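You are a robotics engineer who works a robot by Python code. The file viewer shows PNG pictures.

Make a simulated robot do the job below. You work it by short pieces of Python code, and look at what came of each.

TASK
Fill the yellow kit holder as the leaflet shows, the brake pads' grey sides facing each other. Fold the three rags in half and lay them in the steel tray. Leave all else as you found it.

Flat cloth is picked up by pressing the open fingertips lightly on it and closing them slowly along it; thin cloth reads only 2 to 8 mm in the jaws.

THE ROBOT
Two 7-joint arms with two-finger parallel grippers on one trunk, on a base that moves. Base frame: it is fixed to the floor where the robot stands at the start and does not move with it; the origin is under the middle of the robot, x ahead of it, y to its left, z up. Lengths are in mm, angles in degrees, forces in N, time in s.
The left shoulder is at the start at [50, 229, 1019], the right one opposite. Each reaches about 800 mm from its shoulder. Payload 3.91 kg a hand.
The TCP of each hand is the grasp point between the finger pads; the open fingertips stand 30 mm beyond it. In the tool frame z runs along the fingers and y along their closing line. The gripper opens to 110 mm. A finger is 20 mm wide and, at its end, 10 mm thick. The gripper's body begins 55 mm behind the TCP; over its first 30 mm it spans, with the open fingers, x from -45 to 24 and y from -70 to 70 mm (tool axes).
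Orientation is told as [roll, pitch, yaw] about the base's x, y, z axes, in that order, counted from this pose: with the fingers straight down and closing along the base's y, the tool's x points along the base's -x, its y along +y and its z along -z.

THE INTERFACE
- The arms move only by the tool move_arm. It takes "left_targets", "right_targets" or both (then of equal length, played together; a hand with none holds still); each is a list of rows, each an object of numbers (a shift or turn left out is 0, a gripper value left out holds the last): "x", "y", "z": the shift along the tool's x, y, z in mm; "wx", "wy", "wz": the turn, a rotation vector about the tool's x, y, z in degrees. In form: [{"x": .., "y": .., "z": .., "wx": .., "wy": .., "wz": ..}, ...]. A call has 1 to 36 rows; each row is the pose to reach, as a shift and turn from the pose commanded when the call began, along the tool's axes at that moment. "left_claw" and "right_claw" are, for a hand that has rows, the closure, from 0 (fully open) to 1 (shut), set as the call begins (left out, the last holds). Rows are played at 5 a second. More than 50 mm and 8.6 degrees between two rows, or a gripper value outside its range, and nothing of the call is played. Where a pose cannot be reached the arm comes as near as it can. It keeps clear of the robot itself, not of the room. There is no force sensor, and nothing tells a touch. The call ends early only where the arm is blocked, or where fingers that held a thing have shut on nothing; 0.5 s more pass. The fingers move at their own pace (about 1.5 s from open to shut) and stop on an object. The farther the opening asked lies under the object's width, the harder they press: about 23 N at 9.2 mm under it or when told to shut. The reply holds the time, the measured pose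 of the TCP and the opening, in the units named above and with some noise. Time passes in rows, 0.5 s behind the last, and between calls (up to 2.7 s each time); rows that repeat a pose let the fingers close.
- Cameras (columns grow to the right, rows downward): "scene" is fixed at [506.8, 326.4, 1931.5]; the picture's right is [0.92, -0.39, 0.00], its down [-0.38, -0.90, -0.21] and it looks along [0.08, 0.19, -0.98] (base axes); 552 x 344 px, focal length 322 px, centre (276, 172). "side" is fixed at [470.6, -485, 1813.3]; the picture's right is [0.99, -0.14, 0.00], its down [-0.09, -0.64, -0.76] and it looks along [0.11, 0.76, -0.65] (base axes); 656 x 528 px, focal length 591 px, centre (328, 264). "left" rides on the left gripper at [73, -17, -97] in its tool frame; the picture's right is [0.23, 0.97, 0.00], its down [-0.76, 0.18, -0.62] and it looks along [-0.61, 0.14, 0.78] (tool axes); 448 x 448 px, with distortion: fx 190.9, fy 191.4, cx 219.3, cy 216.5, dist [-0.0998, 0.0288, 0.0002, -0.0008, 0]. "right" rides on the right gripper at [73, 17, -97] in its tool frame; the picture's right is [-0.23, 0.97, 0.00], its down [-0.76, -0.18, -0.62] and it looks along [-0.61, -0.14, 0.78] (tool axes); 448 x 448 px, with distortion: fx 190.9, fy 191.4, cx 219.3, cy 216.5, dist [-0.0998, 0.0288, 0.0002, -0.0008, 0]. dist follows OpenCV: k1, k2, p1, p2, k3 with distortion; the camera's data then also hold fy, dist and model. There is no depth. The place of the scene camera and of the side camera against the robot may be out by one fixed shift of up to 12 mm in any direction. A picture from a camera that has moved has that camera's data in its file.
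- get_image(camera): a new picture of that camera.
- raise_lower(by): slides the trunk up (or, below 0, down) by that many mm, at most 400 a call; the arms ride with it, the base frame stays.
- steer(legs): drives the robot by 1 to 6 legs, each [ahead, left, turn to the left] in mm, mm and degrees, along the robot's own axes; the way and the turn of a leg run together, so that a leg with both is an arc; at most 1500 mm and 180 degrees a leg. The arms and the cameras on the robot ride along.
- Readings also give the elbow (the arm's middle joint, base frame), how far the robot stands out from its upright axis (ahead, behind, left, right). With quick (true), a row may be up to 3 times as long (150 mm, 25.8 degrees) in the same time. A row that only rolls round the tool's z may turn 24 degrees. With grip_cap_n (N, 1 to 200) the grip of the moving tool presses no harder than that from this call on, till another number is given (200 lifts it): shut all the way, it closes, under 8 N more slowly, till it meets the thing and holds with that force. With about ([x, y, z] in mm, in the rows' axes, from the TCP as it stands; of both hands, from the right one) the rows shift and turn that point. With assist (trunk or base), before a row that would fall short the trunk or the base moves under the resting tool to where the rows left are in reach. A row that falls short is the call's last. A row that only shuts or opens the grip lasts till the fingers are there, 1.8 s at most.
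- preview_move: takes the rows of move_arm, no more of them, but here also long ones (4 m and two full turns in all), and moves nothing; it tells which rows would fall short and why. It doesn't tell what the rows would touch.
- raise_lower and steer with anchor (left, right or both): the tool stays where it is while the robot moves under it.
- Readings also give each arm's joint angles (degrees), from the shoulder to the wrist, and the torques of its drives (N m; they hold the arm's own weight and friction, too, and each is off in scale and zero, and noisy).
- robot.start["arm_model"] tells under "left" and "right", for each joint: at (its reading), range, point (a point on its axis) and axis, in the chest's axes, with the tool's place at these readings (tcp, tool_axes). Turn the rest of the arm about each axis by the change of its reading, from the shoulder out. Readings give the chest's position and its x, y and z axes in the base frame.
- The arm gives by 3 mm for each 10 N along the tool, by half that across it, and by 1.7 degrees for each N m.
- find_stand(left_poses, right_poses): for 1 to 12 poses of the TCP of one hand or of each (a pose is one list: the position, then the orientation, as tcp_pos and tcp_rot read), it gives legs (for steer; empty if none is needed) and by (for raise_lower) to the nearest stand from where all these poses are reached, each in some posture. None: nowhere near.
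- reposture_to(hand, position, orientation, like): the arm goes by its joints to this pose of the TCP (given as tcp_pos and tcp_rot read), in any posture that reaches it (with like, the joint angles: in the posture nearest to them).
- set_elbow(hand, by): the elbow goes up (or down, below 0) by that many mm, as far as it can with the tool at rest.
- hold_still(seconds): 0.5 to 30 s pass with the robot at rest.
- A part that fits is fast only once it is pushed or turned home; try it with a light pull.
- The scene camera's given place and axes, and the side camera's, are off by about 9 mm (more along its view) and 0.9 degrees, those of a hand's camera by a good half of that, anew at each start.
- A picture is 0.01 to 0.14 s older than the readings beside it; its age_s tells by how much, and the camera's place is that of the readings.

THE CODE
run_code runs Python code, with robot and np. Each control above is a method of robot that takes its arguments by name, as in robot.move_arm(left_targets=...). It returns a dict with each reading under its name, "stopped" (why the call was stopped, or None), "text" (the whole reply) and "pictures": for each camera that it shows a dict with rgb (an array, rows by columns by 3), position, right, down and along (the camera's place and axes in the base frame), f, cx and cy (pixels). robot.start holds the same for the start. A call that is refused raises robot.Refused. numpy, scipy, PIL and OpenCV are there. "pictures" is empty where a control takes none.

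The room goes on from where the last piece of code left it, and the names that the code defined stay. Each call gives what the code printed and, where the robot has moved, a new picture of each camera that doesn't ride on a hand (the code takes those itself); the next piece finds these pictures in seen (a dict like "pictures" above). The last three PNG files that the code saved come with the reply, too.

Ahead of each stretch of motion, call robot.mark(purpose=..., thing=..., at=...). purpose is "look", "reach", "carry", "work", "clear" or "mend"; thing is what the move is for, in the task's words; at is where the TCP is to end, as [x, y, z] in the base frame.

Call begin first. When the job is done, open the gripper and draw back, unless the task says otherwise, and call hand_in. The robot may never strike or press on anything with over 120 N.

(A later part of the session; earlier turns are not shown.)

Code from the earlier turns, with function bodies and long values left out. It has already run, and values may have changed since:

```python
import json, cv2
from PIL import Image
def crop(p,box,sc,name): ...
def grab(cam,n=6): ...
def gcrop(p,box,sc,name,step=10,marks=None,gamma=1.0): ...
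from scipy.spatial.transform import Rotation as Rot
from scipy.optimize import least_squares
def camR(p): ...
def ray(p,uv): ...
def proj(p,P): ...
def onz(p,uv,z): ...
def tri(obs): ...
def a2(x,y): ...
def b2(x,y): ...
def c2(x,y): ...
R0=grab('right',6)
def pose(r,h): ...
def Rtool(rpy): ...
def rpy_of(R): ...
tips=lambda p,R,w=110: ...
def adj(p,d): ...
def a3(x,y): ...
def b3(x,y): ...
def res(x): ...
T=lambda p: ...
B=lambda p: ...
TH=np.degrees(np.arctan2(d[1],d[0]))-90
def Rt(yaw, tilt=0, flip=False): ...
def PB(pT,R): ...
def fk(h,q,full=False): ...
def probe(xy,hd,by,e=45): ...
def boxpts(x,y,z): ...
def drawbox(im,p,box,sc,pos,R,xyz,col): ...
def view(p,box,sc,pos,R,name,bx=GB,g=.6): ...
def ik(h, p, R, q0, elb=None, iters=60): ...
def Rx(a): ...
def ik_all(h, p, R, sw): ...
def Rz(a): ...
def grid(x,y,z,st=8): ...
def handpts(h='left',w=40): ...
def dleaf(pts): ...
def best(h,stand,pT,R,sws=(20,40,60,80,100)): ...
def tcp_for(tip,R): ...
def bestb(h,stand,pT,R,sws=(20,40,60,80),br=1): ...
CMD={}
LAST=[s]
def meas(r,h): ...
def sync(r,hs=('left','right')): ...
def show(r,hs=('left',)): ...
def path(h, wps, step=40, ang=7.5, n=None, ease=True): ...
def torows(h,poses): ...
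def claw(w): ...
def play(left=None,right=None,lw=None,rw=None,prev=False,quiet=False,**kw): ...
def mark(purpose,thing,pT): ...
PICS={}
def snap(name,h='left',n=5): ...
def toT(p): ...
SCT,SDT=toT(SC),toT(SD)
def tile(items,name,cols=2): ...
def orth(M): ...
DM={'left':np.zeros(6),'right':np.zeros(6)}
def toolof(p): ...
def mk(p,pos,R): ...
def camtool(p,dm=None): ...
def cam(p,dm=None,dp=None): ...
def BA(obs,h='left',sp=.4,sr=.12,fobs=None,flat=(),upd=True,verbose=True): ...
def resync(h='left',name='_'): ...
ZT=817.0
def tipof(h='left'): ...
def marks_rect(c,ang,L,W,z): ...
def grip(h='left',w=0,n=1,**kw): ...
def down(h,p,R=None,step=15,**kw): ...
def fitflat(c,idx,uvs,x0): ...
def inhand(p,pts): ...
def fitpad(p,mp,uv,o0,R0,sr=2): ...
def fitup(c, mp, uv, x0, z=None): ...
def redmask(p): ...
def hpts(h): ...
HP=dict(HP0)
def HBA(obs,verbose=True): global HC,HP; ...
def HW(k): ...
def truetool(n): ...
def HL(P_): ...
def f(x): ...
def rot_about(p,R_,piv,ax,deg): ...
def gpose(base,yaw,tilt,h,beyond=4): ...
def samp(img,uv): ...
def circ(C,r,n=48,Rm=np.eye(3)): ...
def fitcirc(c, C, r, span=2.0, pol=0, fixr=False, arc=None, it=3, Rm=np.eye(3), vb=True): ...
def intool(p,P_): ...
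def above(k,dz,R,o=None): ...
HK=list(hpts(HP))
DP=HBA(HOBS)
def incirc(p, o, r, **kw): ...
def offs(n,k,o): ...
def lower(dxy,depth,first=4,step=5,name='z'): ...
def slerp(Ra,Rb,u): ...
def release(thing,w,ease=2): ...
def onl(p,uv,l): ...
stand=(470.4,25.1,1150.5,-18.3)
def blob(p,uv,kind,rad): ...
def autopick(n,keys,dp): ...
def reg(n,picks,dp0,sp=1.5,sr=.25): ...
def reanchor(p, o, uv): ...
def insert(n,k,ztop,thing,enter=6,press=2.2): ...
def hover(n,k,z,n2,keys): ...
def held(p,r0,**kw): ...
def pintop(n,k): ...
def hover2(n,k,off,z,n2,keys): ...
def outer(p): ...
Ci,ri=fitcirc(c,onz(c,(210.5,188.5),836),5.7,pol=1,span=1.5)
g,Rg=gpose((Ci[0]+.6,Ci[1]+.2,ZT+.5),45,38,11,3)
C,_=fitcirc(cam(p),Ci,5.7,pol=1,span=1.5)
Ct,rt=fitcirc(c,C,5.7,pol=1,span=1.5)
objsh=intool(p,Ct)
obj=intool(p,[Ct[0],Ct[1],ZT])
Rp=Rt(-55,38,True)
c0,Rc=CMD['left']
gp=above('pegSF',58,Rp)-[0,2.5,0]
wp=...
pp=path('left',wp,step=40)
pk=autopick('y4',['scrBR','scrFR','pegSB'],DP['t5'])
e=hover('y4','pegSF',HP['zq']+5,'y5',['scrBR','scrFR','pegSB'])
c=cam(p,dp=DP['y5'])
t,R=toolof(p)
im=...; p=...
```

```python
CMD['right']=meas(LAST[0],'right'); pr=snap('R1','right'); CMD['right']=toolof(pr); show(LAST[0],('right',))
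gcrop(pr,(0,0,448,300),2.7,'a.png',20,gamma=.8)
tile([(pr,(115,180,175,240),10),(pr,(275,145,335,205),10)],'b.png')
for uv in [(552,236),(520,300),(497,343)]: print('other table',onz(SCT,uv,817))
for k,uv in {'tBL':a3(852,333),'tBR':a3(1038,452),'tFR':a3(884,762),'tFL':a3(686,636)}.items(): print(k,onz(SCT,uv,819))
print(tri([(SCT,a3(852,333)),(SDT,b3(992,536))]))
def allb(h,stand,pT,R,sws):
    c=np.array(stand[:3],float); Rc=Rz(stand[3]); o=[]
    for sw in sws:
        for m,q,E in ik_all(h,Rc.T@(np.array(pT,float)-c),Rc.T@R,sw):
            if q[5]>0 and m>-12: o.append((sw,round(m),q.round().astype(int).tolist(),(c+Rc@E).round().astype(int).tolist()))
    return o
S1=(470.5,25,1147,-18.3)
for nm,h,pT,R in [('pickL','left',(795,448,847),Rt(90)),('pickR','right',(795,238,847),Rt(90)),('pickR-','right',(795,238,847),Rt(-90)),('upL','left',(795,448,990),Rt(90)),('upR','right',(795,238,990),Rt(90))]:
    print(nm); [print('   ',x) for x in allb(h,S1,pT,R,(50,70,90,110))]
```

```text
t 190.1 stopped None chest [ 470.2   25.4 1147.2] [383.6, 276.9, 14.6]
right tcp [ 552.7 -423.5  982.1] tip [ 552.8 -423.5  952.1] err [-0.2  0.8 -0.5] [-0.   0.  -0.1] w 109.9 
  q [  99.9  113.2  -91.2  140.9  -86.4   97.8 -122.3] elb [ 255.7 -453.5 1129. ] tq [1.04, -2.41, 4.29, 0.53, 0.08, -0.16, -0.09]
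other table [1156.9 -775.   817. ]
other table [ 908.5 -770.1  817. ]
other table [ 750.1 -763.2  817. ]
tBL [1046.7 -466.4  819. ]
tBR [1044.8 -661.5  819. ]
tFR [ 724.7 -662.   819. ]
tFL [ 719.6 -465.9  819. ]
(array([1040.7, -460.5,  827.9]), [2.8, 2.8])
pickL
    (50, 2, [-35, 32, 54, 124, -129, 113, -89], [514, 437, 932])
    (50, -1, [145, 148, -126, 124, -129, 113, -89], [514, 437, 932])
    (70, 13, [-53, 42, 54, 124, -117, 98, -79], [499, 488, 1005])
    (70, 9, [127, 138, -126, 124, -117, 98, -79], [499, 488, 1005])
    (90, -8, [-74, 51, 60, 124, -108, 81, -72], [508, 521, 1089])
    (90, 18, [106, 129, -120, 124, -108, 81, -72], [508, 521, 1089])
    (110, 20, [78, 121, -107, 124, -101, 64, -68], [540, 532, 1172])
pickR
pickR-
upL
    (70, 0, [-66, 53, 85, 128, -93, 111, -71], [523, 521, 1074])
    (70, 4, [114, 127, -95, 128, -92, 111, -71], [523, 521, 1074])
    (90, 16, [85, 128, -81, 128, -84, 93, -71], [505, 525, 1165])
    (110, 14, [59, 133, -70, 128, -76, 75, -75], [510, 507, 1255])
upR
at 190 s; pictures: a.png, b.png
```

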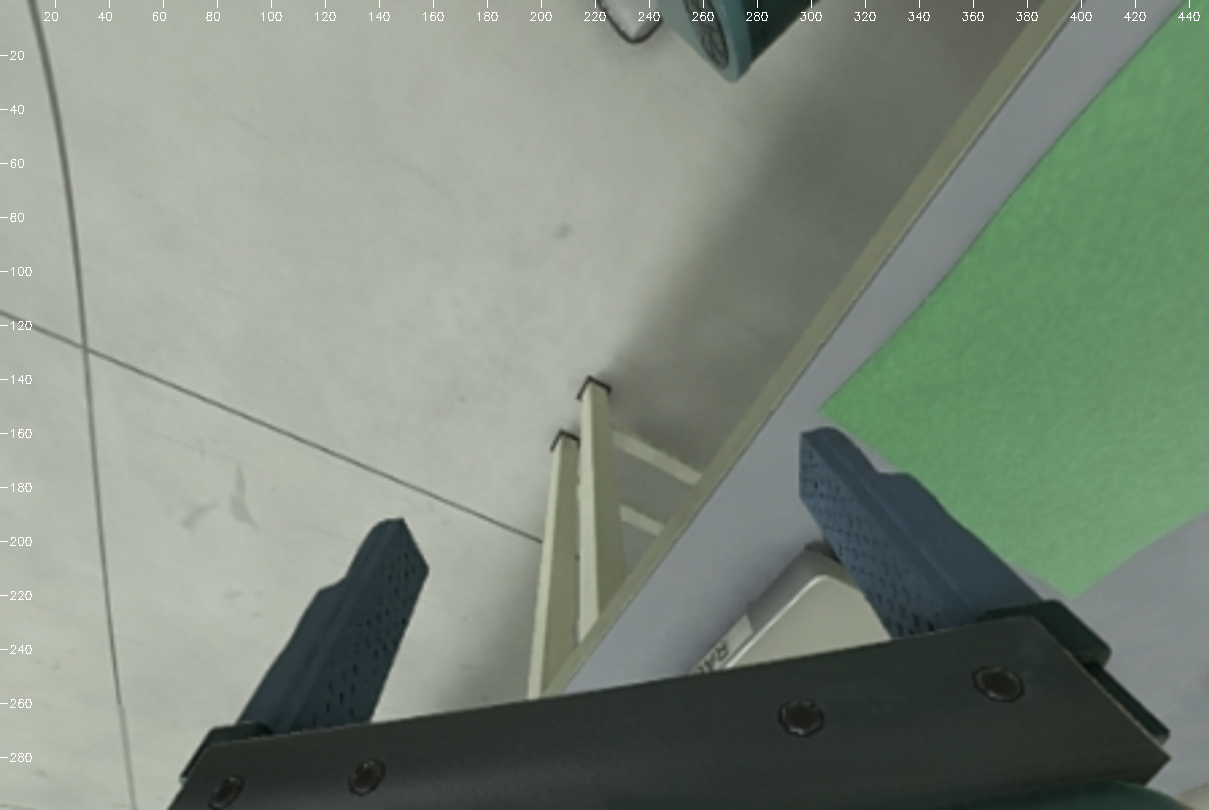

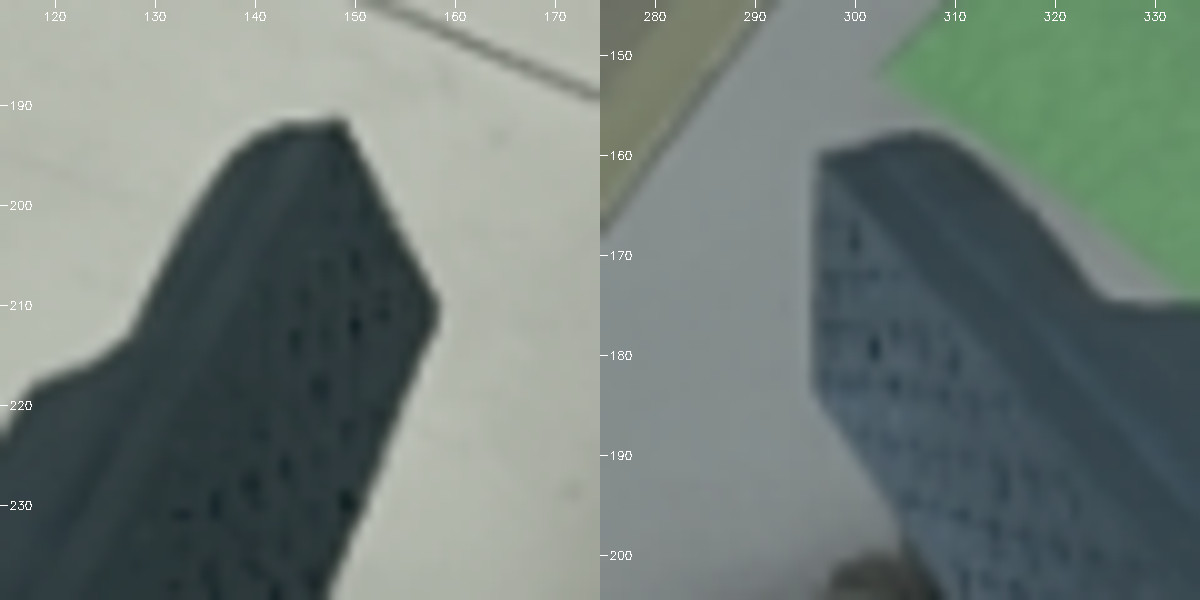

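```python
FR=[((10,-54.95,30),(149,191)),((-10,-54.95,30),(158.7,210.7)),((10,54.95,30),(296,159.7)),((-10,54.95,30),(295.7,184))]
so=least_squares(lambda d:np.r_[d[:3]/3.5,d[3:]/.4,np.concatenate([(proj(camtool(pr,d),np.array(a,float))-b)/.4 for a,b in FR])],np.zeros(6)); DM['right']=so.x; print(so.x.round(2),so.fun[6:]*.4)
c=cam('R1'); print('legs',onz(c,(220,143),0),onz(c,(209,163),0),'green',onz(c,(302,151.5),818.3),onz(c,(397,221),818.3),'knee',ray(c,(272,28)))
print(tri([(c,(220,143)),(toT(R0),(208,187))]),tri([(c,(209,163)),(toT(R0),(194.5,200))]))
cands=sorted([(round(T([x,y,0])[1]),round(T([x,y,0])[0]),x,y) for x in range(225,1001,75) for y in range(-450,451,75) if -700<T([x,y,0])[1]<-380 and 380<T([x,y,0])[0]<505])
for l_,a_,x,y in cands:
    o=[]
    for hd in(15,30,45):
        for by in(0,100):
            lg,b=None,None
            Rz_=Rz(hd); c_=np.array([x,y,1147+by]); out={}
            for h in('left','right'):
                ps=[]
                for q in ([70,10,0,48,0,10,0],[0,80,0,48,0,10,0],[145,15,0,48,0,10,0],[-45,30,0,48,0,10,0]):
                    t,R=fk(h,q); ps.append([float(v) for v in list(c_+Rz_@t)+list(rpy_of(Rz_@R))])
                out[h+'_poses']=ps
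            o.append(out)
    break
r=robot.find_stand(**o[2]); print(r['text'])
for l_,a_ in [(-560,475),(-520,475),(-450,475),(-600,440),(-560,430)]:
    for ph in(0,15):
        Rz_=Rz(ph+TH); c_=B([a_,l_,1147]); out={}
        for h in('left','right'):
            ps=[]
            for q in ([70,10,0,52,0,10,0],[0,80,0,52,0,10,0],[145,15,0,52,0,10,0],[-45,30,0,52,0,10,0]):
                t,R=fk(h,q); ps.append([float(v) for v in list(c_+Rz_@t)+list(rpy_of(Rz_@R))])
            out[h+'_poses']=ps
        r=robot.find_stand(**out); lg=r.get('legs')
        if lg:
            x,y,hd=LAST[0]['robot x, y, heading']; d=T(np.array([x,y,0])+Rz(hd)@[lg[0][0],lg[0][1],0]); print(a_,l_,ph,'->',d[:2],round(hd-TH+(lg[1][2] if len(lg)>1 else lg[0][2])),r.get('by'))
        else: print(a_,l_,ph,None)
```

```text
[-2.5 -2.3  2.2 -0.  -0.1 -0.1] [-0.4 -0.3  0.6  0.3 -0.2 -0.2 -0.   0.4]
legs [ 687.5 -656.7    0. ] [ 687.7 -792.3    0. ] green [ 663.2 -386.3  818.3] [ 923.6 -389.4  818.3] knee (array([ 516.3, -362. , 1077.2]), array([ 0.1,  0.2, -1. ]))
(array([ 693.8, -670.1,  -45.1]), [1.3, 1.3]) (array([ 692.5, -806.6,  -34. ]), [0.9, 0.9])
legs: None
by: None
475 -560 0 None
475 -560 15 None
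475 -520 0 None
475 -520 15 None
475 -450 0 None
475 -450 15 None
440 -600 0 None
440 -600 15 None
430 -560 0 None
430 -560 15 None
at 190 s; pictures: scene, side
```

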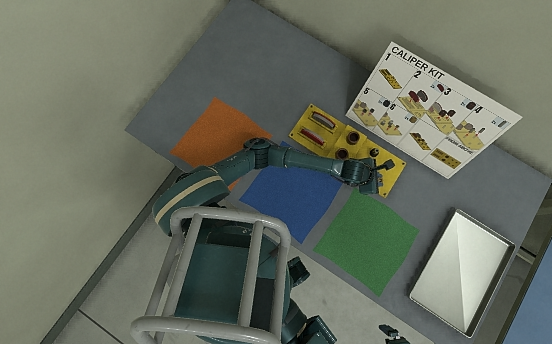

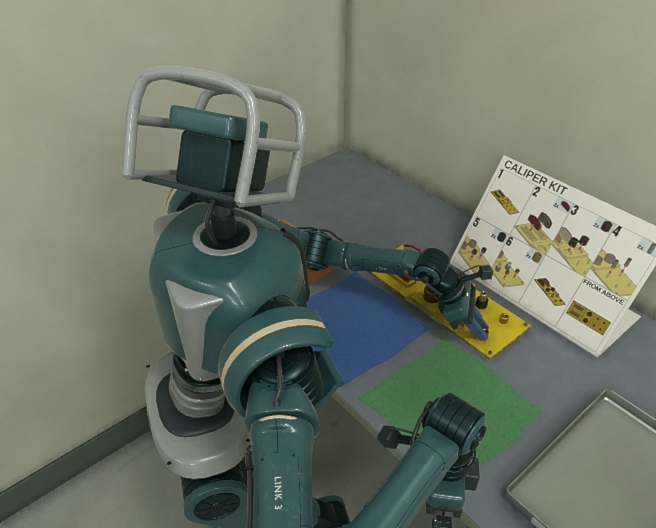

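```python
import inspect
r=release('brass sleeve',36,ease=2)
show(r)
c0,Rc=CMD['left']
r=play(path('left',[(c0+[-8,12,70],Rc)],step=35))
p=snap('fin1')
gcrop(p,(0,0,448,448),2,'a.png',40,gamma=.8)
s=grab('side'); gcrop(s,(0,0,656,528),1.6,'b.png',40,gamma=.8)
```

```text
t 190.9 stopped None chest [ 470.6   25.2 1147.1] [383.6, 276.9, 14.6]
left tcp [ 981.6 -178.   859.9] tip [ 992.2 -193.2  836.4] err [-0.3 -0.5  1.7] [-0.2 -0.2 -0.2] w 36.0 
  q [  44.3   10.   -52.7   87.6 -150.1   70.5   17.7] elb [814.5 192.1 935. ] tq [15.73, -1.82, 4.85, 5.23, -0.15, -0.4, 0.05]
t 192.2 stopped None chest [ 470.6   25.2 1147.1] [383.6, 276.9, 14.6]
left tcp [ 974.  -165.5  930.2] tip [ 984.6 -180.8  906.7] err [ 0.1 -0.1  2. ] [-0.2 -0.2 -0.2] w 36.0 
  q [  49.1   11.5  -49.9   95.9 -146.    80.9   20.1] elb [833.1 195.4 955.9] tq [15.66, -1.26, 5.02, 4.22, -0.13, -0.35, 0.02]
at 192 s; pictures: scene, side, a.png, b.png
```

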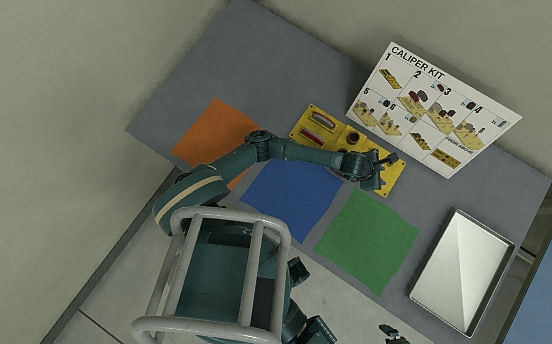

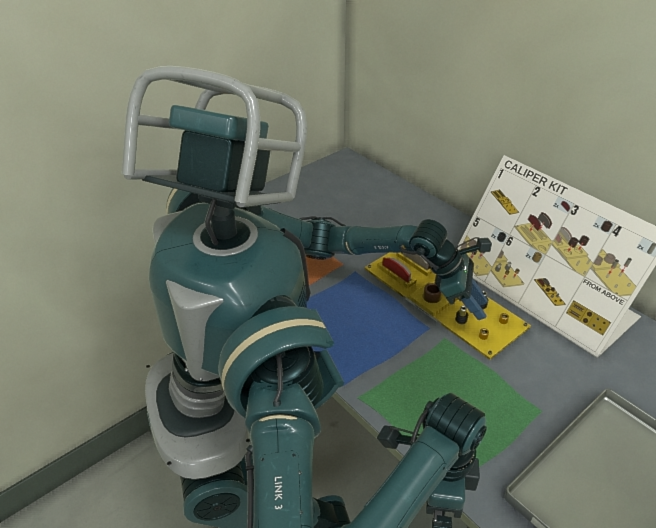

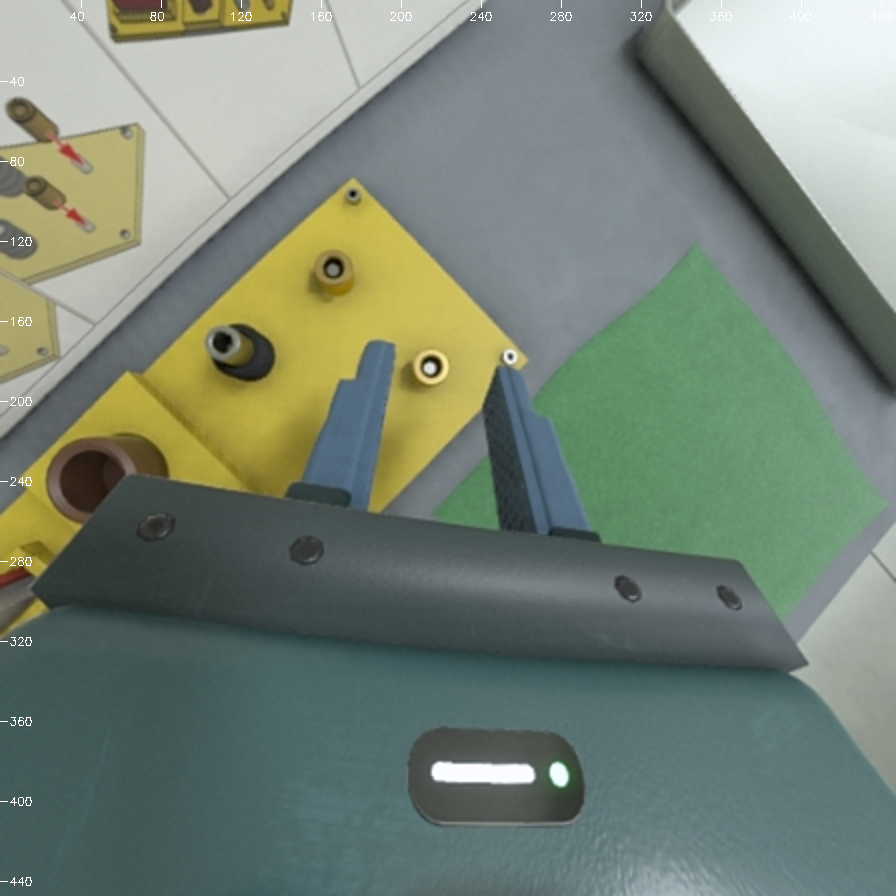

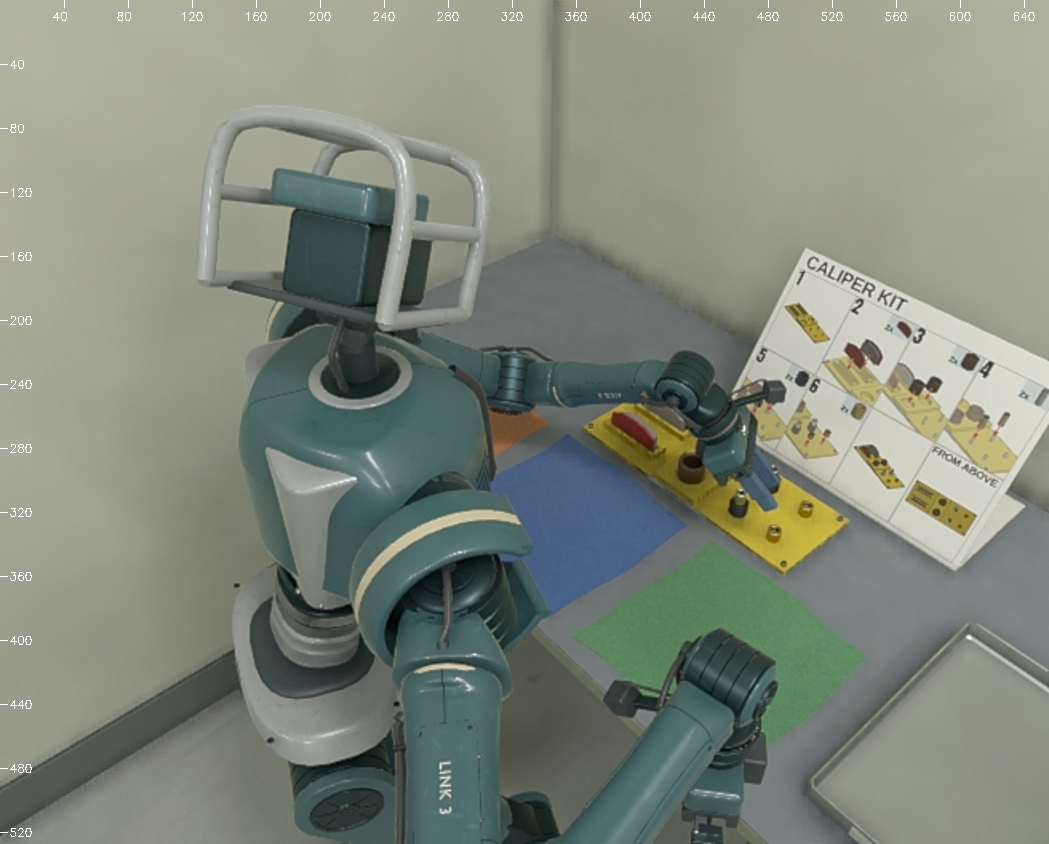

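```python
def Rtil(psi,t):
    # vertical hand with yaw psi, then leaned about its own x axis by t (fingers towards tool +y for t>0)
    return Rt(psi)@Rot.from_euler('x',-t,degrees=True).as_matrix()
print(Rtil(180,30)[:,2])
def marg(h,stand,p,R,sws=(45,60,75,90)):
    o=bestb(h,stand,p,R,sws)
    return max(o,key=lambda v:v[1]) if o else None
Z0=1147
print('blue from here')
for h,l in(('left',147),('right',-63)):
    for z in (847,1020):
        print(h,z,bestb(h,(470.5,25,Z0,-18.3),(794,l,z),Rt(-90),(45,60,75,90)))
print('tray')
for st in [(440,-250,Z0,-45),(440,-300,Z0,-40),(440,-350,Z0,-35),(465,-400,Z0,-25),(478,-450,Z0,-18)]:
    print(st)
    for h,a in(('left',987),('right',777)):
        for (l,zt,t) in ((-645,985,15),(-645,945,25),(-500,830,30)):
            R=Rtil(180,t); p=np.array([a,l,zt])-30*R[:,2]
            print('  ',h,l,zt,marg(h,st,p,R))
```

```text
[-0.  -0.5 -0.9]
blue from here
left 847 [(45, -3, [6, 41, -25, 140, -134, 118, 161], [692, 399, 910]), (60, 1, [16, 53, -38, 140, -126, 107, 171], [732, 431, 961]), (75, -7, [36, 62, -60, 140, -120, 95, 179], [770, 446, 1022]), (90, -3, [66, 65, -93, 140, -116, 82, -175], [804, 443, 1086])]
left 1020 [(45, -22, [46, 39, -22, 144, -83, 137, -165], [828, 349, 990]), (60, -8, [55, 52, -34, 144, -81, 123, -167], [830, 396, 1046]), (75, 0, [73, 62, -55, 144, -78, 108, -170], [822, 430, 1112]), (90, -2, [104, 67, -88, 144, -75, 94, -174], [807, 446, 1182])]
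right 847 [(45, 2, [44, 8, -66, 108, -132, 113, -28], [648, -303, 931]), (60, 12, [56, 12, -77, 108, -121, 103, -21], [675, -332, 977]), (75, 23, [68, 14, -89, 108, -112, 92, -15], [698, -348, 1032]), (90, 34, [80, 13, -101, 108, -103, 81, -11], [717, -349, 1090])]
right 1020 [(45, -17, [62, -1, -52, 110, -110, 132, -15], [718, -277, 1014]), (60, -5, [72, 6, -62, 110, -99, 120, -11], [725, -316, 1062]), (75, 7, [84, 11, -72, 110, -90, 108, -10], [725, -341, 1119]), (90, 20, [96, 13, -84, 110, -82, 95, -11], [719, -353, 1180])]
tray
(440, -250, 1147, -45)
   left -645 985 (90, 35, [95, 13, -89, 42, -84, 80, 74], [888, -305, 1173])
   left -645 945 (90, 46, [90, 23, -90, 58, -86, 65, 79], [916, -260, 1146])
   left -500 830 (75, 53, [55, 49, -64, 91, -107, 60, 80], [924, -96, 1032])
   right -645 985 (90, 14, [95, 12, -87, 82, -100, 101, 23], [498, -696, 1173])
   right -645 945 (90, 13, [90, 10, -90, 85, -112, 102, 28], [509, -689, 1146])
   right -500 830 (90, 13, [78, -10, -102, 83, -119, 102, 50], [574, -603, 1082])
(440, -300, 1147, -40)
   left -645 985 (90, 35, [95, 16, -89, 52, -84, 80, 77], [899, -302, 1173])
   left -645 945 (90, 47, [90, 24, -90, 65, -86, 65, 80], [919, -259, 1146])
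   left -500 830 (75, 51, [55, 50, -63, 93, -105, 60, 76], [908, -100, 1030])
   right -645 985 (90, 12, [95, 15, -87, 91, -98, 103, 34], [524, -749, 1173])
   right -645 945 (90, 9, [90, 11, -90, 93, -109, 106, 39], [540, -737, 1146])
   right -500 830 (90, 10, [78, -12, -103, 85, -116, 105, 58], [609, -631, 1082])
(440, -350, 1147, -35)
   left -645 985 (90, 35, [95, 18, -89, 60, -84, 80, 77], [902, -301, 1173])
   left -645 945 (90, 49, [90, 26, -90, 71, -86, 65, 79], [915, -260, 1146])
   left -500 830 (75, 49, [54, 50, -63, 95, -103, 61, 72], [887, -107, 1030])
   right -645 985 (90, 10, [95, 16, -86, 98, -95, 105, 45], [559, -794, 1173])
   right -645 945 (90, 6, [90, 11, -90, 99, -106, 109, 50], [578, -777, 1146])
   right -500 830 (90, 8, [78, -15, -103, 84, -113, 106, 66], [641, -651, 1082])
(465, -400, 1147, -25)
   left -645 985 (90, 35, [95, 12, -88, 65, -84, 80, 78], [904, -300, 1173])
   left -645 945 (90, 43, [90, 20, -90, 75, -85, 65, 79], [914, -260, 1146])
   left -500 830 (75, 48, [58, 45, -68, 96, -102, 62, 69], [875, -111, 1029])
   right -645 985 (90, 7, [95, 24, -86, 113, -90, 108, 63], [630, -849, 1173])
   right -645 945 (90, 2, [90, 18, -90, 113, -100, 113, 68], [653, -826, 1146])
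   right -500 830 (90, 6, [78, -12, -104, 92, -107, 109, 81], [713, -677, 1082])
(478, -450, 1147, -18)
   left -645 985 (90, 35, [95, 12, -88, 71, -83, 80, 77], [901, -301, 1173])
   left -645 945 (90, 42, [90, 19, -90, 79, -85, 65, 77], [907, -262, 1146])
   left -500 830 (75, 47, [58, 44, -70, 97, -100, 62, 64], [854, -121, 1029])
   right -645 985 (90, 6, [95, 24, -85, 120, -86, 109, 78], [696, -877, 1174])
   right -645 945 (90, 0, [90, 18, -90, 118, -94, 115, 82], [719, -847, 1146])
   right -500 830 (90, 6, [78, -14, -104, 92, -102, 109, 90], [759, -684, 1082])
at 192 s; pictures: none, as the robot has not moved
```

```python
def ortho(c,box,res=1.0,z=818.3,rgb=None):
    # top view in table axes: up = +a, left = +l ; box=(a0,a1,l0,l1)
    aa=np.arange(box[1],box[0],-res); ll=np.arange(box[3],box[2],-res)
    A,L=np.meshgrid(aa,ll,indexing='ij'); P=np.stack([A.ravel(),L.ravel(),np.full(A.size,z)],1)
    uv=np.array(proj(c,P)).reshape(A.shape+(2,)).astype(np.float32)
    im=cv2.remap(c['rgb'] if rgb is None else rgb,uv[...,0],uv[...,1],cv2.INTER_CUBIC)
    return im,aa,ll
def osave(im,aa,ll,name,step=50,marks=(),gamma=.8):
    im=(255*(im/255.)**gamma).astype(np.uint8).copy(); res=aa[0]-aa[1]
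    for a in np.arange(np.ceil(aa[-1]/step)*step,aa[0],step):
        y=int((aa[0]-a)/res); cv2.line(im,(0,y),(10,y),(255,255,255),1); cv2.putText(im,str(int(a)),(12,y+4),cv2.FONT_HERSHEY_SIMPLEX,.4,(255,255,255),1)
    for l in np.arange(np.ceil(ll[-1]/step)*step,ll[0],step):
        x=int((ll[0]-l)/res); cv2.line(im,(x,0),(x,10),(255,255,255),1); cv2.putText(im,str(int(l)),(x-15,24),cv2.FONT_HERSHEY_SIMPLEX,.4,(255,255,255),1)
    for m in marks: cv2.circle(im,(int((ll[0]-m[1])/res),int((aa[0]-m[0])/res)),3,(255,0,255),-1)
    if name: Image.fromarray(im).save(name)
    return im
sc=grab('scene',10); sd=grab('side',10)
S1=dict(SCT); S1['rgb']=sc['rgb']; S2=dict(SDT); S2['rgb']=sd['rgb']
box=(620,1100,-720,-80)
ims=[osave(*ortho(c,box,1.0),None) for c in (S1,S2,cam('fin1'))]
Image.fromarray(np.vstack(ims)).save('a.png')
st=(470.5,25,1147,-18.3)
for h,a in(('left',899),('right',687)):
    for z in (847,920,1020):
        print(h,z,bestb(h,st,(a,-257,z),Rt(180),(45,60,75,90)))
```

```text
left 847 [(45, 2, [63, -21, -60, 42, -136, 94, 72], [794, 25, 1029]), (60, 4, [68, -19, -72, 42, -122, 90, 76], [808, 29, 1047]), (75, 5, [74, -18, -85, 42, -108, 85, 78], [818, 31, 1068]), (90, 5, [79, -18, -97, 42, -94, 80, 79], [823, 29, 1091])]
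left 920 [(45, 2, [69, -21, -56, 47, -134, 103, 75], [806, 24, 1055]), (60, 5, [74, -18, -68, 47, -119, 98, 78], [821, 31, 1077]), (75, 7, [80, -16, -80, 47, -105, 93, 81], [831, 36, 1101]), (90, 7, [86, -16, -92, 47, -91, 87, 81], [834, 36, 1128])]
left 1020 [(45, 0, [79, -23, -50, 46, -131, 112, 75], [811, 12, 1109]), (60, 3, [85, -20, -62, 46, -116, 107, 78], [823, 23, 1129]), (75, 6, [90, -17, -74, 46, -101, 102, 80], [830, 30, 1153]), (90, 7, [96, -16, -86, 46, -87, 96, 81], [832, 34, 1179])]
right 847 [(45, -3, [14, 39, -31, 135, -133, 118, 37], [461, -409, 910]), (60, 8, [26, 50, -46, 135, -124, 107, 46], [475, -456, 962]), (75, 9, [45, 57, -67, 135, -118, 95, 54], [496, -488, 1023]), (90, 9, [71, 59, -96, 135, -113, 82, 60], [522, -503, 1087])]
right 920 [(45, -13, [27, 38, -29, 140, -117, 128, 47], [510, -422, 932]), (60, 0, [38, 49, -42, 140, -109, 115, 54], [510, -468, 989]), (75, 4, [57, 58, -63, 140, -103, 101, 58], [514, -497, 1055]), (90, 4, [83, 61, -92, 140, -98, 87, 61], [523, -508, 1127])]
right 1020 [(45, -22, [49, 36, -27, 138, -89, 137, 66], [587, -437, 991]), (60, -8, [59, 47, -40, 138, -85, 123, 65], [564, -478, 1047]), (75, 6, [76, 56, -59, 138, -81, 108, 63], [542, -501, 1112]), (90, 6, [101, 60, -87, 138, -76, 95, 60], [523, -507, 1181])]
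at 192 s; pictures: a.png
```

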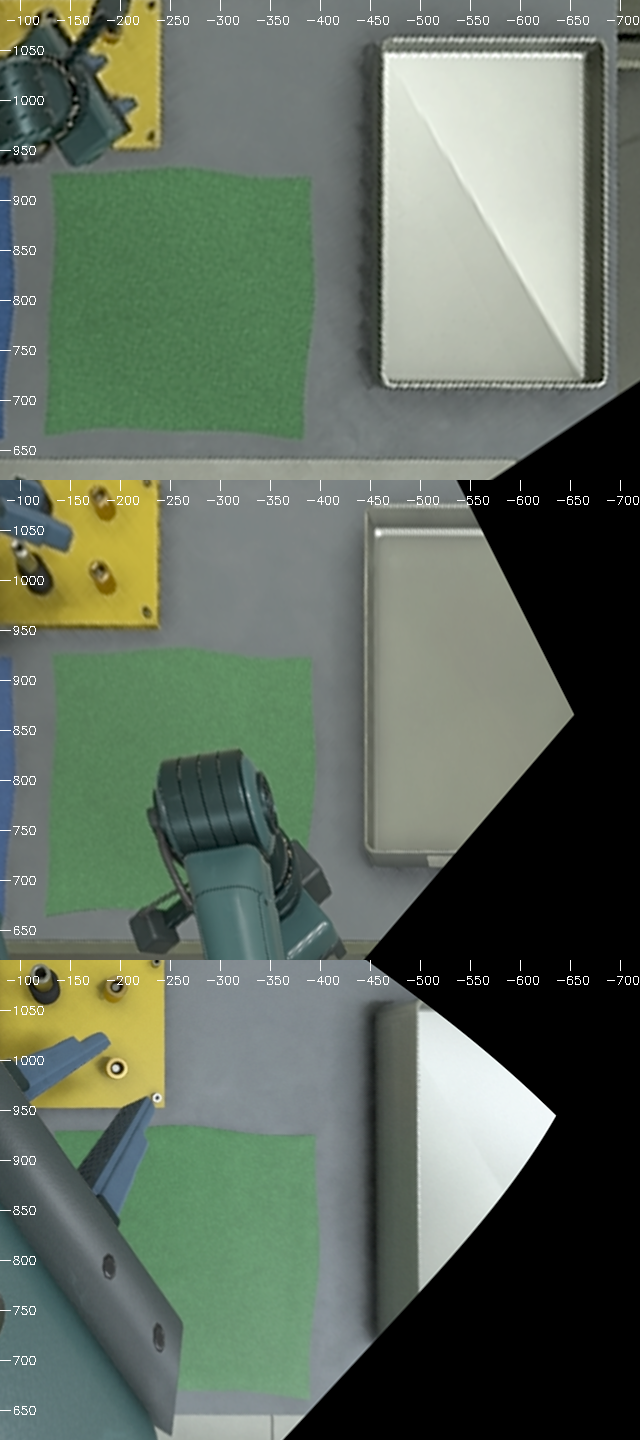

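```python
for st in [(415,40,1147,-45),(415,-20,1147,-45),(415,-80,1147,-45)]:
    print(st)
    for h,a,l in(('left',905,-261),('right',695,-255)):
        for z in (847,1020):
            print('  ',h,z,bestb(h,st,(a,l,z),Rt(180),(70,90)))
for st in [(415,-270,1147,-45),(415,-310,1147,-45),(425,-280,1200,-45)]:
    print(st)
    for h,a in(('left',985),('right',775)):
        for (l,zt,t) in ((-645,985,15),(-645,945,25),(-500,830,30)):
            R=Rtil(180,t); p=np.array([a,l,zt])-30*R[:,2]
            print('  ',h,l,zt,bestb(h,st,p,R,(70,90)))
def legto(st):
    r=LAST[0]; x,y,hd=r['robot x, y, heading']; p=T([x,y,0])[:2]; ph=hd-TH
    th=np.radians(st[2]-ph); d=Rz(-ph)[:2,:2]@(np.array(st[:2],float)-p)
    V=np.eye(2) if abs(th)<1e-4 else np.array([[np.sin(th),-(1-np.cos(th))],[1-np.cos(th),np.sin(th)]])/th
    v=np.linalg.solve(V,d); return [float(v[0]),float(v[1]),float(np.degrees(th))]
def stand(r=None):
    r=r or LAST[0]; x,y,hd=r['robot x, y, heading']; p=T([x,y,0]); return np.array([p[0],p[1],hd-TH])
print(TH,stand(),legto((415,-20,-45)))
```

```text
(415, 40, 1147, -45)
   left 847 [(70, 24, [68, 21, -71, 67, -113, 91, 88], [874, 38, 1040]), (90, 35, [79, 23, -92, 67, -97, 80, 90], [888, 34, 1091])]
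   left 1020 [(70, 8, [84, 22, -67, 70, -102, 107, 91], [889, 27, 1125]), (90, 19, [96, 24, -89, 70, -86, 96, 92], [893, 38, 1179])]
   right 847 [(70, 20, [64, 17, -80, 97, -114, 95, 33], [433, -401, 1019]), (90, 34, [80, 17, -98, 97, -101, 81, 37], [448, -418, 1090])]
   right 1020 [(70, 4, [81, 14, -68, 100, -96, 111, 38], [461, -412, 1105]), (90, 20, [96, 18, -85, 100, -83, 95, 38], [447, -422, 1180])]
(415, -20, 1147, -45)
   left 847 [(70, 22, [63, 32, -68, 83, -114, 93, 91], [891, 39, 1028]), (90, 35, [78, 35, -92, 83, -99, 80, 95], [909, 35, 1091])]
   left 1020 [(70, 6, [81, 33, -65, 86, -99, 109, 95], [910, 24, 1114]), (90, 19, [97, 36, -89, 86, -85, 96, 95], [914, 38, 1179])]
   right 847 [(70, 20, [65, 11, -84, 100, -114, 95, 42], [460, -441, 1017]), (90, 33, [80, 10, -100, 100, -102, 81, 47], [478, -457, 1090])]
   right 1020 [(70, 4, [81, 7, -69, 102, -95, 111, 48], [491, -449, 1103]), (90, 20, [96, 11, -84, 102, -83, 95, 47], [478, -461, 1180])]
(415, -80, 1147, -45)
   left 847 [(70, 20, [56, 42, -63, 96, -114, 95, 92], [896, 39, 1020]), (90, 34, [76, 46, -91, 96, -101, 81, 96], [917, 35, 1090])]
   left 1020 [(70, 4, [78, 43, -62, 98, -96, 111, 97], [919, 21, 1106]), (90, 20, [98, 47, -90, 98, -83, 95, 97], [921, 38, 1180])]
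   right 847 [(70, 20, [65, 3, -87, 100, -114, 95, 50], [490, -474, 1017]), (90, 25, [80, 2, -101, 100, -102, 81, 55], [511, -487, 1090])]
   right 1020 [(70, 4, [81, -1, -70, 103, -95, 111, 56], [522, -477, 1103]), (90, 20, [96, 2, -83, 103, -83, 95, 56], [511, -491, 1180])]
(415, -270, 1147, -45)
   left -645 985 [(70, 27, [88, 15, -69, 43, -102, 88, 71], [871, -316, 1141]), (90, 35, [95, 16, -90, 43, -83, 80, 72], [873, -310, 1173])]
   left -645 945 [(70, 40, [79, 24, -68, 58, -101, 75, 75], [893, -269, 1101]), (90, 49, [90, 26, -90, 58, -84, 65, 76], [899, -264, 1146])]
   left -500 830 [(70, 52, [49, 49, -54, 89, -107, 63, 74], [891, -104, 1017]), (90, 55, [70, 54, -85, 89, -95, 50, 77], [914, -104, 1082])]
   right -645 985 [(70, 2, [83, 4, -70, 76, -117, 113, 19], [504, -688, 1114]), (90, 14, [95, 7, -87, 76, -100, 101, 23], [496, -697, 1173])]
   right -645 945 [(70, 2, [77, 2, -74, 80, -129, 113, 21], [508, -677, 1084]), (90, 13, [90, 4, -90, 80, -112, 102, 28], [507, -688, 1146])]
   right -500 830 [(70, 4, [66, -15, -89, 75, -137, 111, 40], [548, -587, 1026]), (90, 7, [78, -16, -102, 75, -119, 101, 48], [564, -595, 1082])]
(415, -310, 1147, -45)
   left -645 985 [(70, 25, [85, 24, -68, 58, -101, 90, 76], [896, -309, 1128]), (90, 35, [95, 26, -90, 58, -84, 80, 77], [899, -301, 1173])]
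   left -645 945 [(70, 38, [77, 32, -66, 69, -102, 77, 78], [906, -267, 1092]), (90, 50, [90, 34, -90, 69, -86, 65, 79], [913, -260, 1146])]
   left -500 830 [(70, 50, [42, 55, -46, 94, -106, 64, 72], [882, -108, 1013]), (90, 50, [66, 61, -81, 94, -95, 50, 75], [906, -106, 1082])]
   right -645 985 [(70, 1, [82, 1, -71, 79, -116, 114, 25], [516, -715, 1112]), (90, 13, [95, 3, -87, 79, -99, 102, 29], [508, -725, 1173])]
   right -645 945 [(70, -1, [77, -1, -75, 81, -128, 116, 27], [522, -702, 1083]), (90, 11, [90, 0, -90, 81, -111, 104, 34], [521, -713, 1146])]
   right -500 830 [(70, 3, [65, -20, -91, 72, -136, 112, 44], [560, -600, 1028]), (90, 1, [78, -22, -103, 72, -117, 102, 51], [576, -606, 1082])]
(425, -280, 1200, -45)
   left -645 985 [(70, 31, [81, 19, -69, 52, -104, 84, 75], [890, -305, 1159]), (90, 40, [90, 20, -90, 52, -87, 75, 76], [896, -301, 1199])]
   left -645 945 [(70, 44, [73, 26, -68, 63, -105, 71, 77], [902, -264, 1123]), (90, 51, [84, 28, -90, 63, -88, 60, 78], [912, -262, 1172])]
   left -500 830 [(70, 53, [42, 48, -52, 87, -111, 58, 72], [888, -107, 1046]), (90, 57, [62, 54, -82, 87, -99, 45, 76], [916, -111, 1108])]
   right -645 985 [(70, 6, [77, 6, -73, 81, -120, 109, 23], [503, -702, 1136]), (90, 18, [90, 8, -90, 81, -103, 97, 28], [501, -713, 1199])]
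   right -645 945 [(70, 5, [72, 4, -78, 82, -132, 110, 25], [509, -687, 1108]), (90, 16, [85, 4, -94, 82, -115, 99, 32], [514, -699, 1171])]
   right -500 830 [(70, 8, [61, -15, -94, 72, -139, 106, 43], [551, -587, 1056]), (90, 6, [73, -17, -107, 72, -122, 97, 50], [572, -593, 1108])]
32.65039711033744 [472.4  26.2 -18.1] [-24.985506915871188, -70.0131098837659, -26.949602889662565]
at 192 s; pictures: none, as the robot has not moved
```

```python
mark('reach','green rag',(905,-261,847))
leg=legto((415,0,-43)); print(leg)
r=robot.steer(legs=[leg],anchor='both')
LAST[0]=r; show(r,('left','right')); print(stand()); print(r['text'][:300]); sync(r)
```

```text
[-36.40803115721301, -52.10949484720805, -24.949602889662565]
t 196.3 stopped None chest [ 412.6   -0.5 1147.4] [352.5, 222.3, -10.7]
left tcp [ 973.7 -165.7  929.7] tip [ 984.3 -181.   906.2] err [-0.2 -0.2  1.5] [-0.3 -0.   0. ] w 36.0 
  q [  30.6   46.7  -26.1  113.6 -137.2   78.9   24.9] elb [849.3 204.1 968.1] tq [12.42, 5.19, 5.68, 3.73, -0.19, -0.4, 0.02]
right tcp [ 553.  -422.9  981.6] tip [ 553.1 -423.   951.6] err [ 0.2  1.4 -1. ] [-0.2  0.2 -0.4] w 109.9 
  q [  96.2   55.1  -92.5  119.3  -85.8   90.5 -110.9] elb [ 264.5 -510.2 1166.9] tq [10.89, -1.42, 6.03, 0.47, 0.12, -0.08, -0.09]
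[416.7  -3.  -43.4]
t: 196.3
left_tcp_pos: [909.2, 385.8, 929.7]
left_tcp_rot: [0.2, 38.3, 157.8]
left_gripper_width: 36.0
left_joint angles: [30.6, 46.7, -26.1, 113.6, -137.2, 78.9, 24.9]
left_joint torques: [12.42, 5.19, 5.68, 3.73, -0.19, -0.4, 0.02]
left_elbow: [605.0, 630.1, 968.1]
right_tcp_pos: [693.8, -57.7, 98
at 196 s; pictures: scene, side
```

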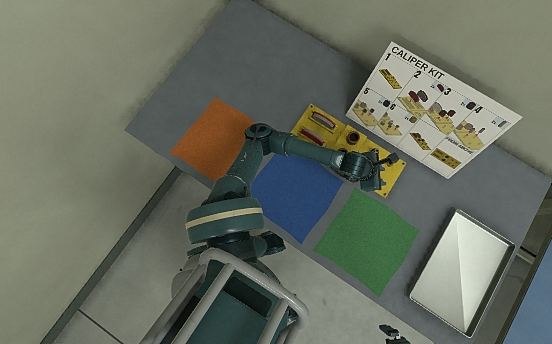

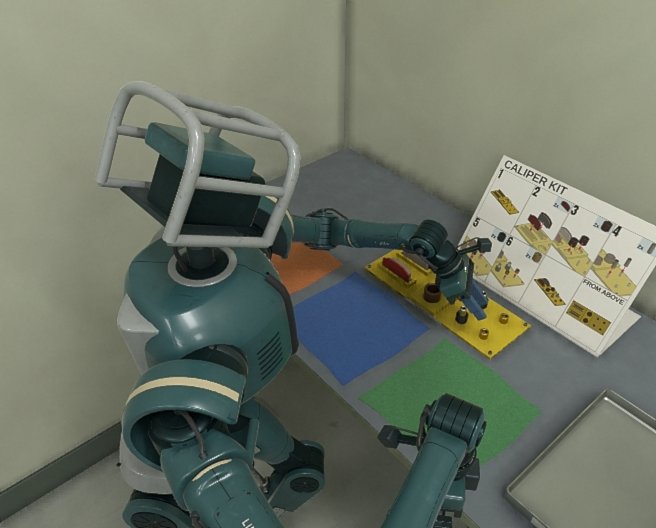

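```python
RG=Rt(178.5)
def both(wl,wr,step=40,ang=7.5):
    n=max(len(path('left',wl,step,ang)),len(path('right',wr,step,ang)))
    return path('left',wl,step,ang,n=n),path('right',wr,step,ang,n=n)
wl=[((925,-235,925),slerp(CMD['left'][1],RG,.7)),((905,-260.5,880),RG)]
wr=[((670,-285,935),slerp(CMD['right'][1],RG,.75)),((695,-255,880),RG)]
pl,pr=both(wl,wr); print(len(pl))
print(np.degrees(Rot.from_matrix(RG@CMD['right'][1].T).as_rotvec()))
r=play(pl,pr,prev=True)
```

```text
19
[   0.2   -0.2 -133.1]
every row is in reach
at 196 s; pictures: scene, side
```

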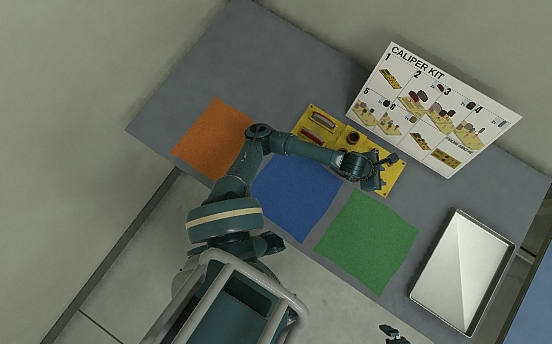

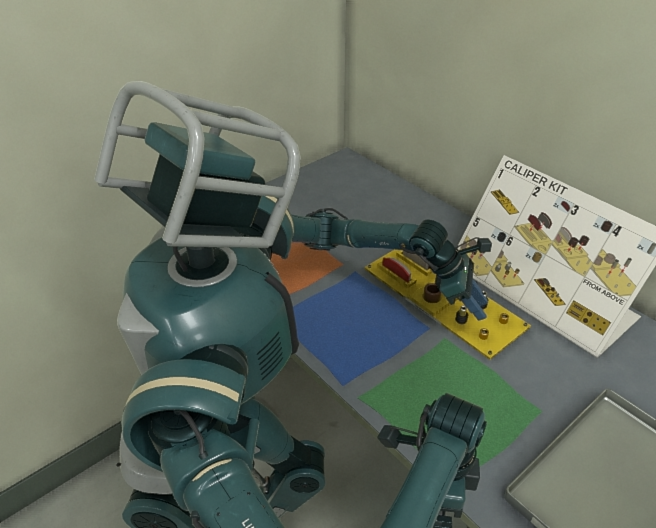

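```python
r=play(pl,pr,lw=44,rw=44)
a=snap('gL0','left'); b=snap('gR0','right')
tile([(a,(0,0,448,448),1.5),(b,(0,0,448,448),1.5)],'a.png')
box=(620,1000,-450,-80)
ims=[osave(*ortho(cam(n),box,.7),None,marks=[CMD['left'][0],CMD['right'][0]]) for n in ('gL0','gR0')]
Image.fromarray(np.hstack(ims)).save('b.png')
```

```text
t 200.6 stopped None chest [ 412.4   -0.6 1147. ] [352.5, 222.2, -10.7]
left tcp [ 905.1 -260.6  880.5] tip [ 905.1 -260.6  850.5] err [ 0.1 -0.1  0.5] [0.1 0.1 0. ] w 43.9 
  q [  60.8   23.5  -56.5   77.9 -121.   102.7   84.8] elb [ 868.7   32.2 1015. ] tq [16.86, 1.8, 5.85, 3.67, -0.04, -0.05, -0.04]
right tcp [ 694.7 -255.   880. ] tip [ 694.6 -254.9  850. ] err [-0.3  0.   0. ] [0.2 0.2 0. ] w 43.9 
  q [ 86.2  14.2 -99.9 102.1 -95.7  80.2  46.8] elb [ 473.9 -452.2 1122.9] tq [13.5, -0.58, 6.17, 1.5, -0.02, -0.15, -0.17]
at 201 s; pictures: scene, side, a.png, b.png
```

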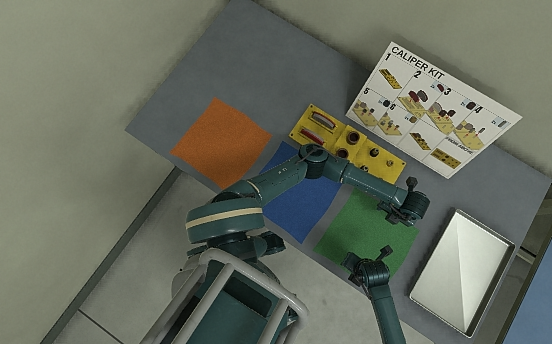

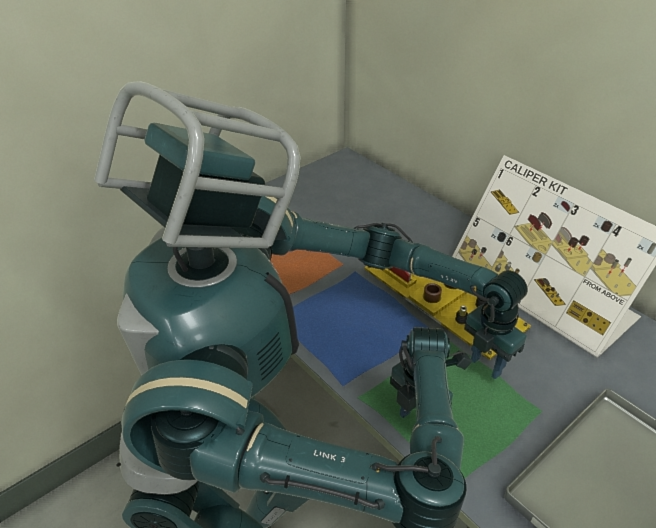

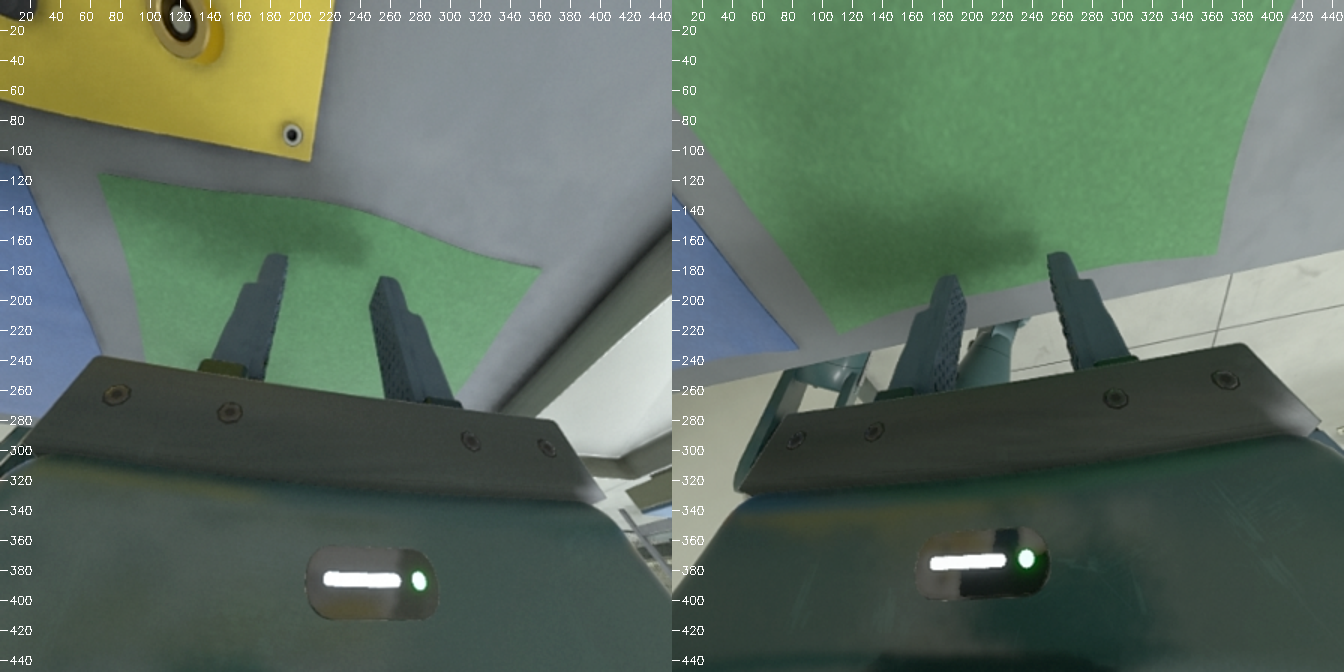

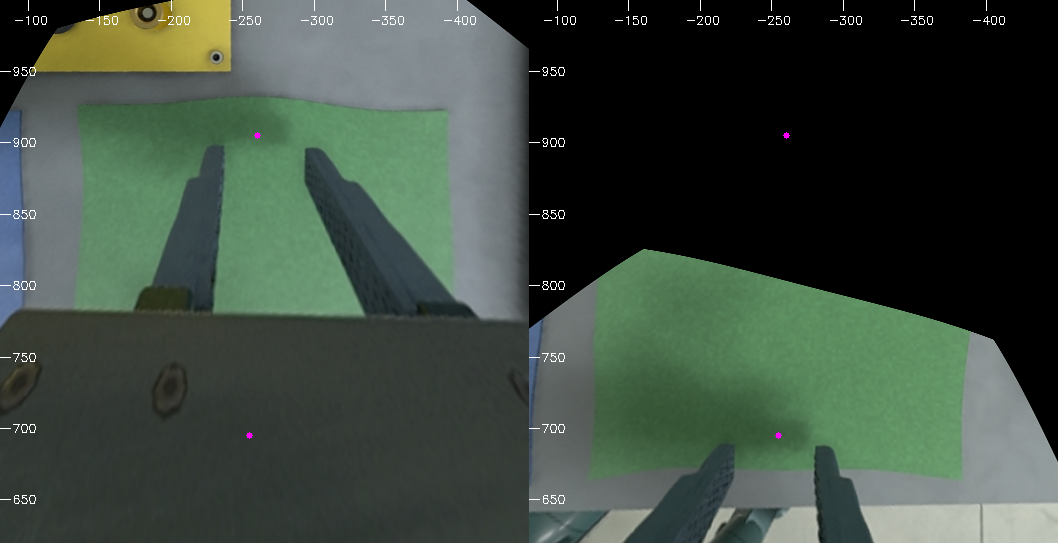

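```python
RG=Rt(177.5)
pl,pr=both([((907,-264.5,862),RG),((907,-264.5,846.3),RG)],[((696,-254.5,862),RG),((696,-254.5,846.3),RG)],step=12)
r=play(pl,pr)
a=snap('gL1','left'); b=snap('gR1','right')
tile([(a,(120,90,330,300),3.2),(b,(120,90,330,300),3.2)],'a.png')
```

```text
t 201.5 stopped None chest [ 411.6   -0.2 1146.9] [352.5, 222.2, -10.7]
left tcp [ 906.7 -264.8  850.4] tip [ 906.7 -264.9  820.4] err [-0.3 -0.3  4.1] [-0.2  0.   0.1] w 43.9 
  q [  59.    22.6  -58.    74.6 -122.7   98.5   82.4] elb [ 863.2   31.3 1005.1] tq [12.46, 1.8, 3.18, 2.71, 0.13, 0.13, 0.03]
right tcp [ 695.5 -254.8  850.9] tip [ 695.6 -254.9  820.9] err [-0.5 -0.3  4.6] [-0.1 -0.2 -0.2] w 43.9 
  q [  83.3   13.5 -102.2  100.4  -99.2   77.8   47.8] elb [ 475.3 -448.2 1107. ] tq [9.28, -1.63, 3.0, 1.11, 0.04, -0.65, -0.12]
at 202 s; pictures: scene, side, a.png
```

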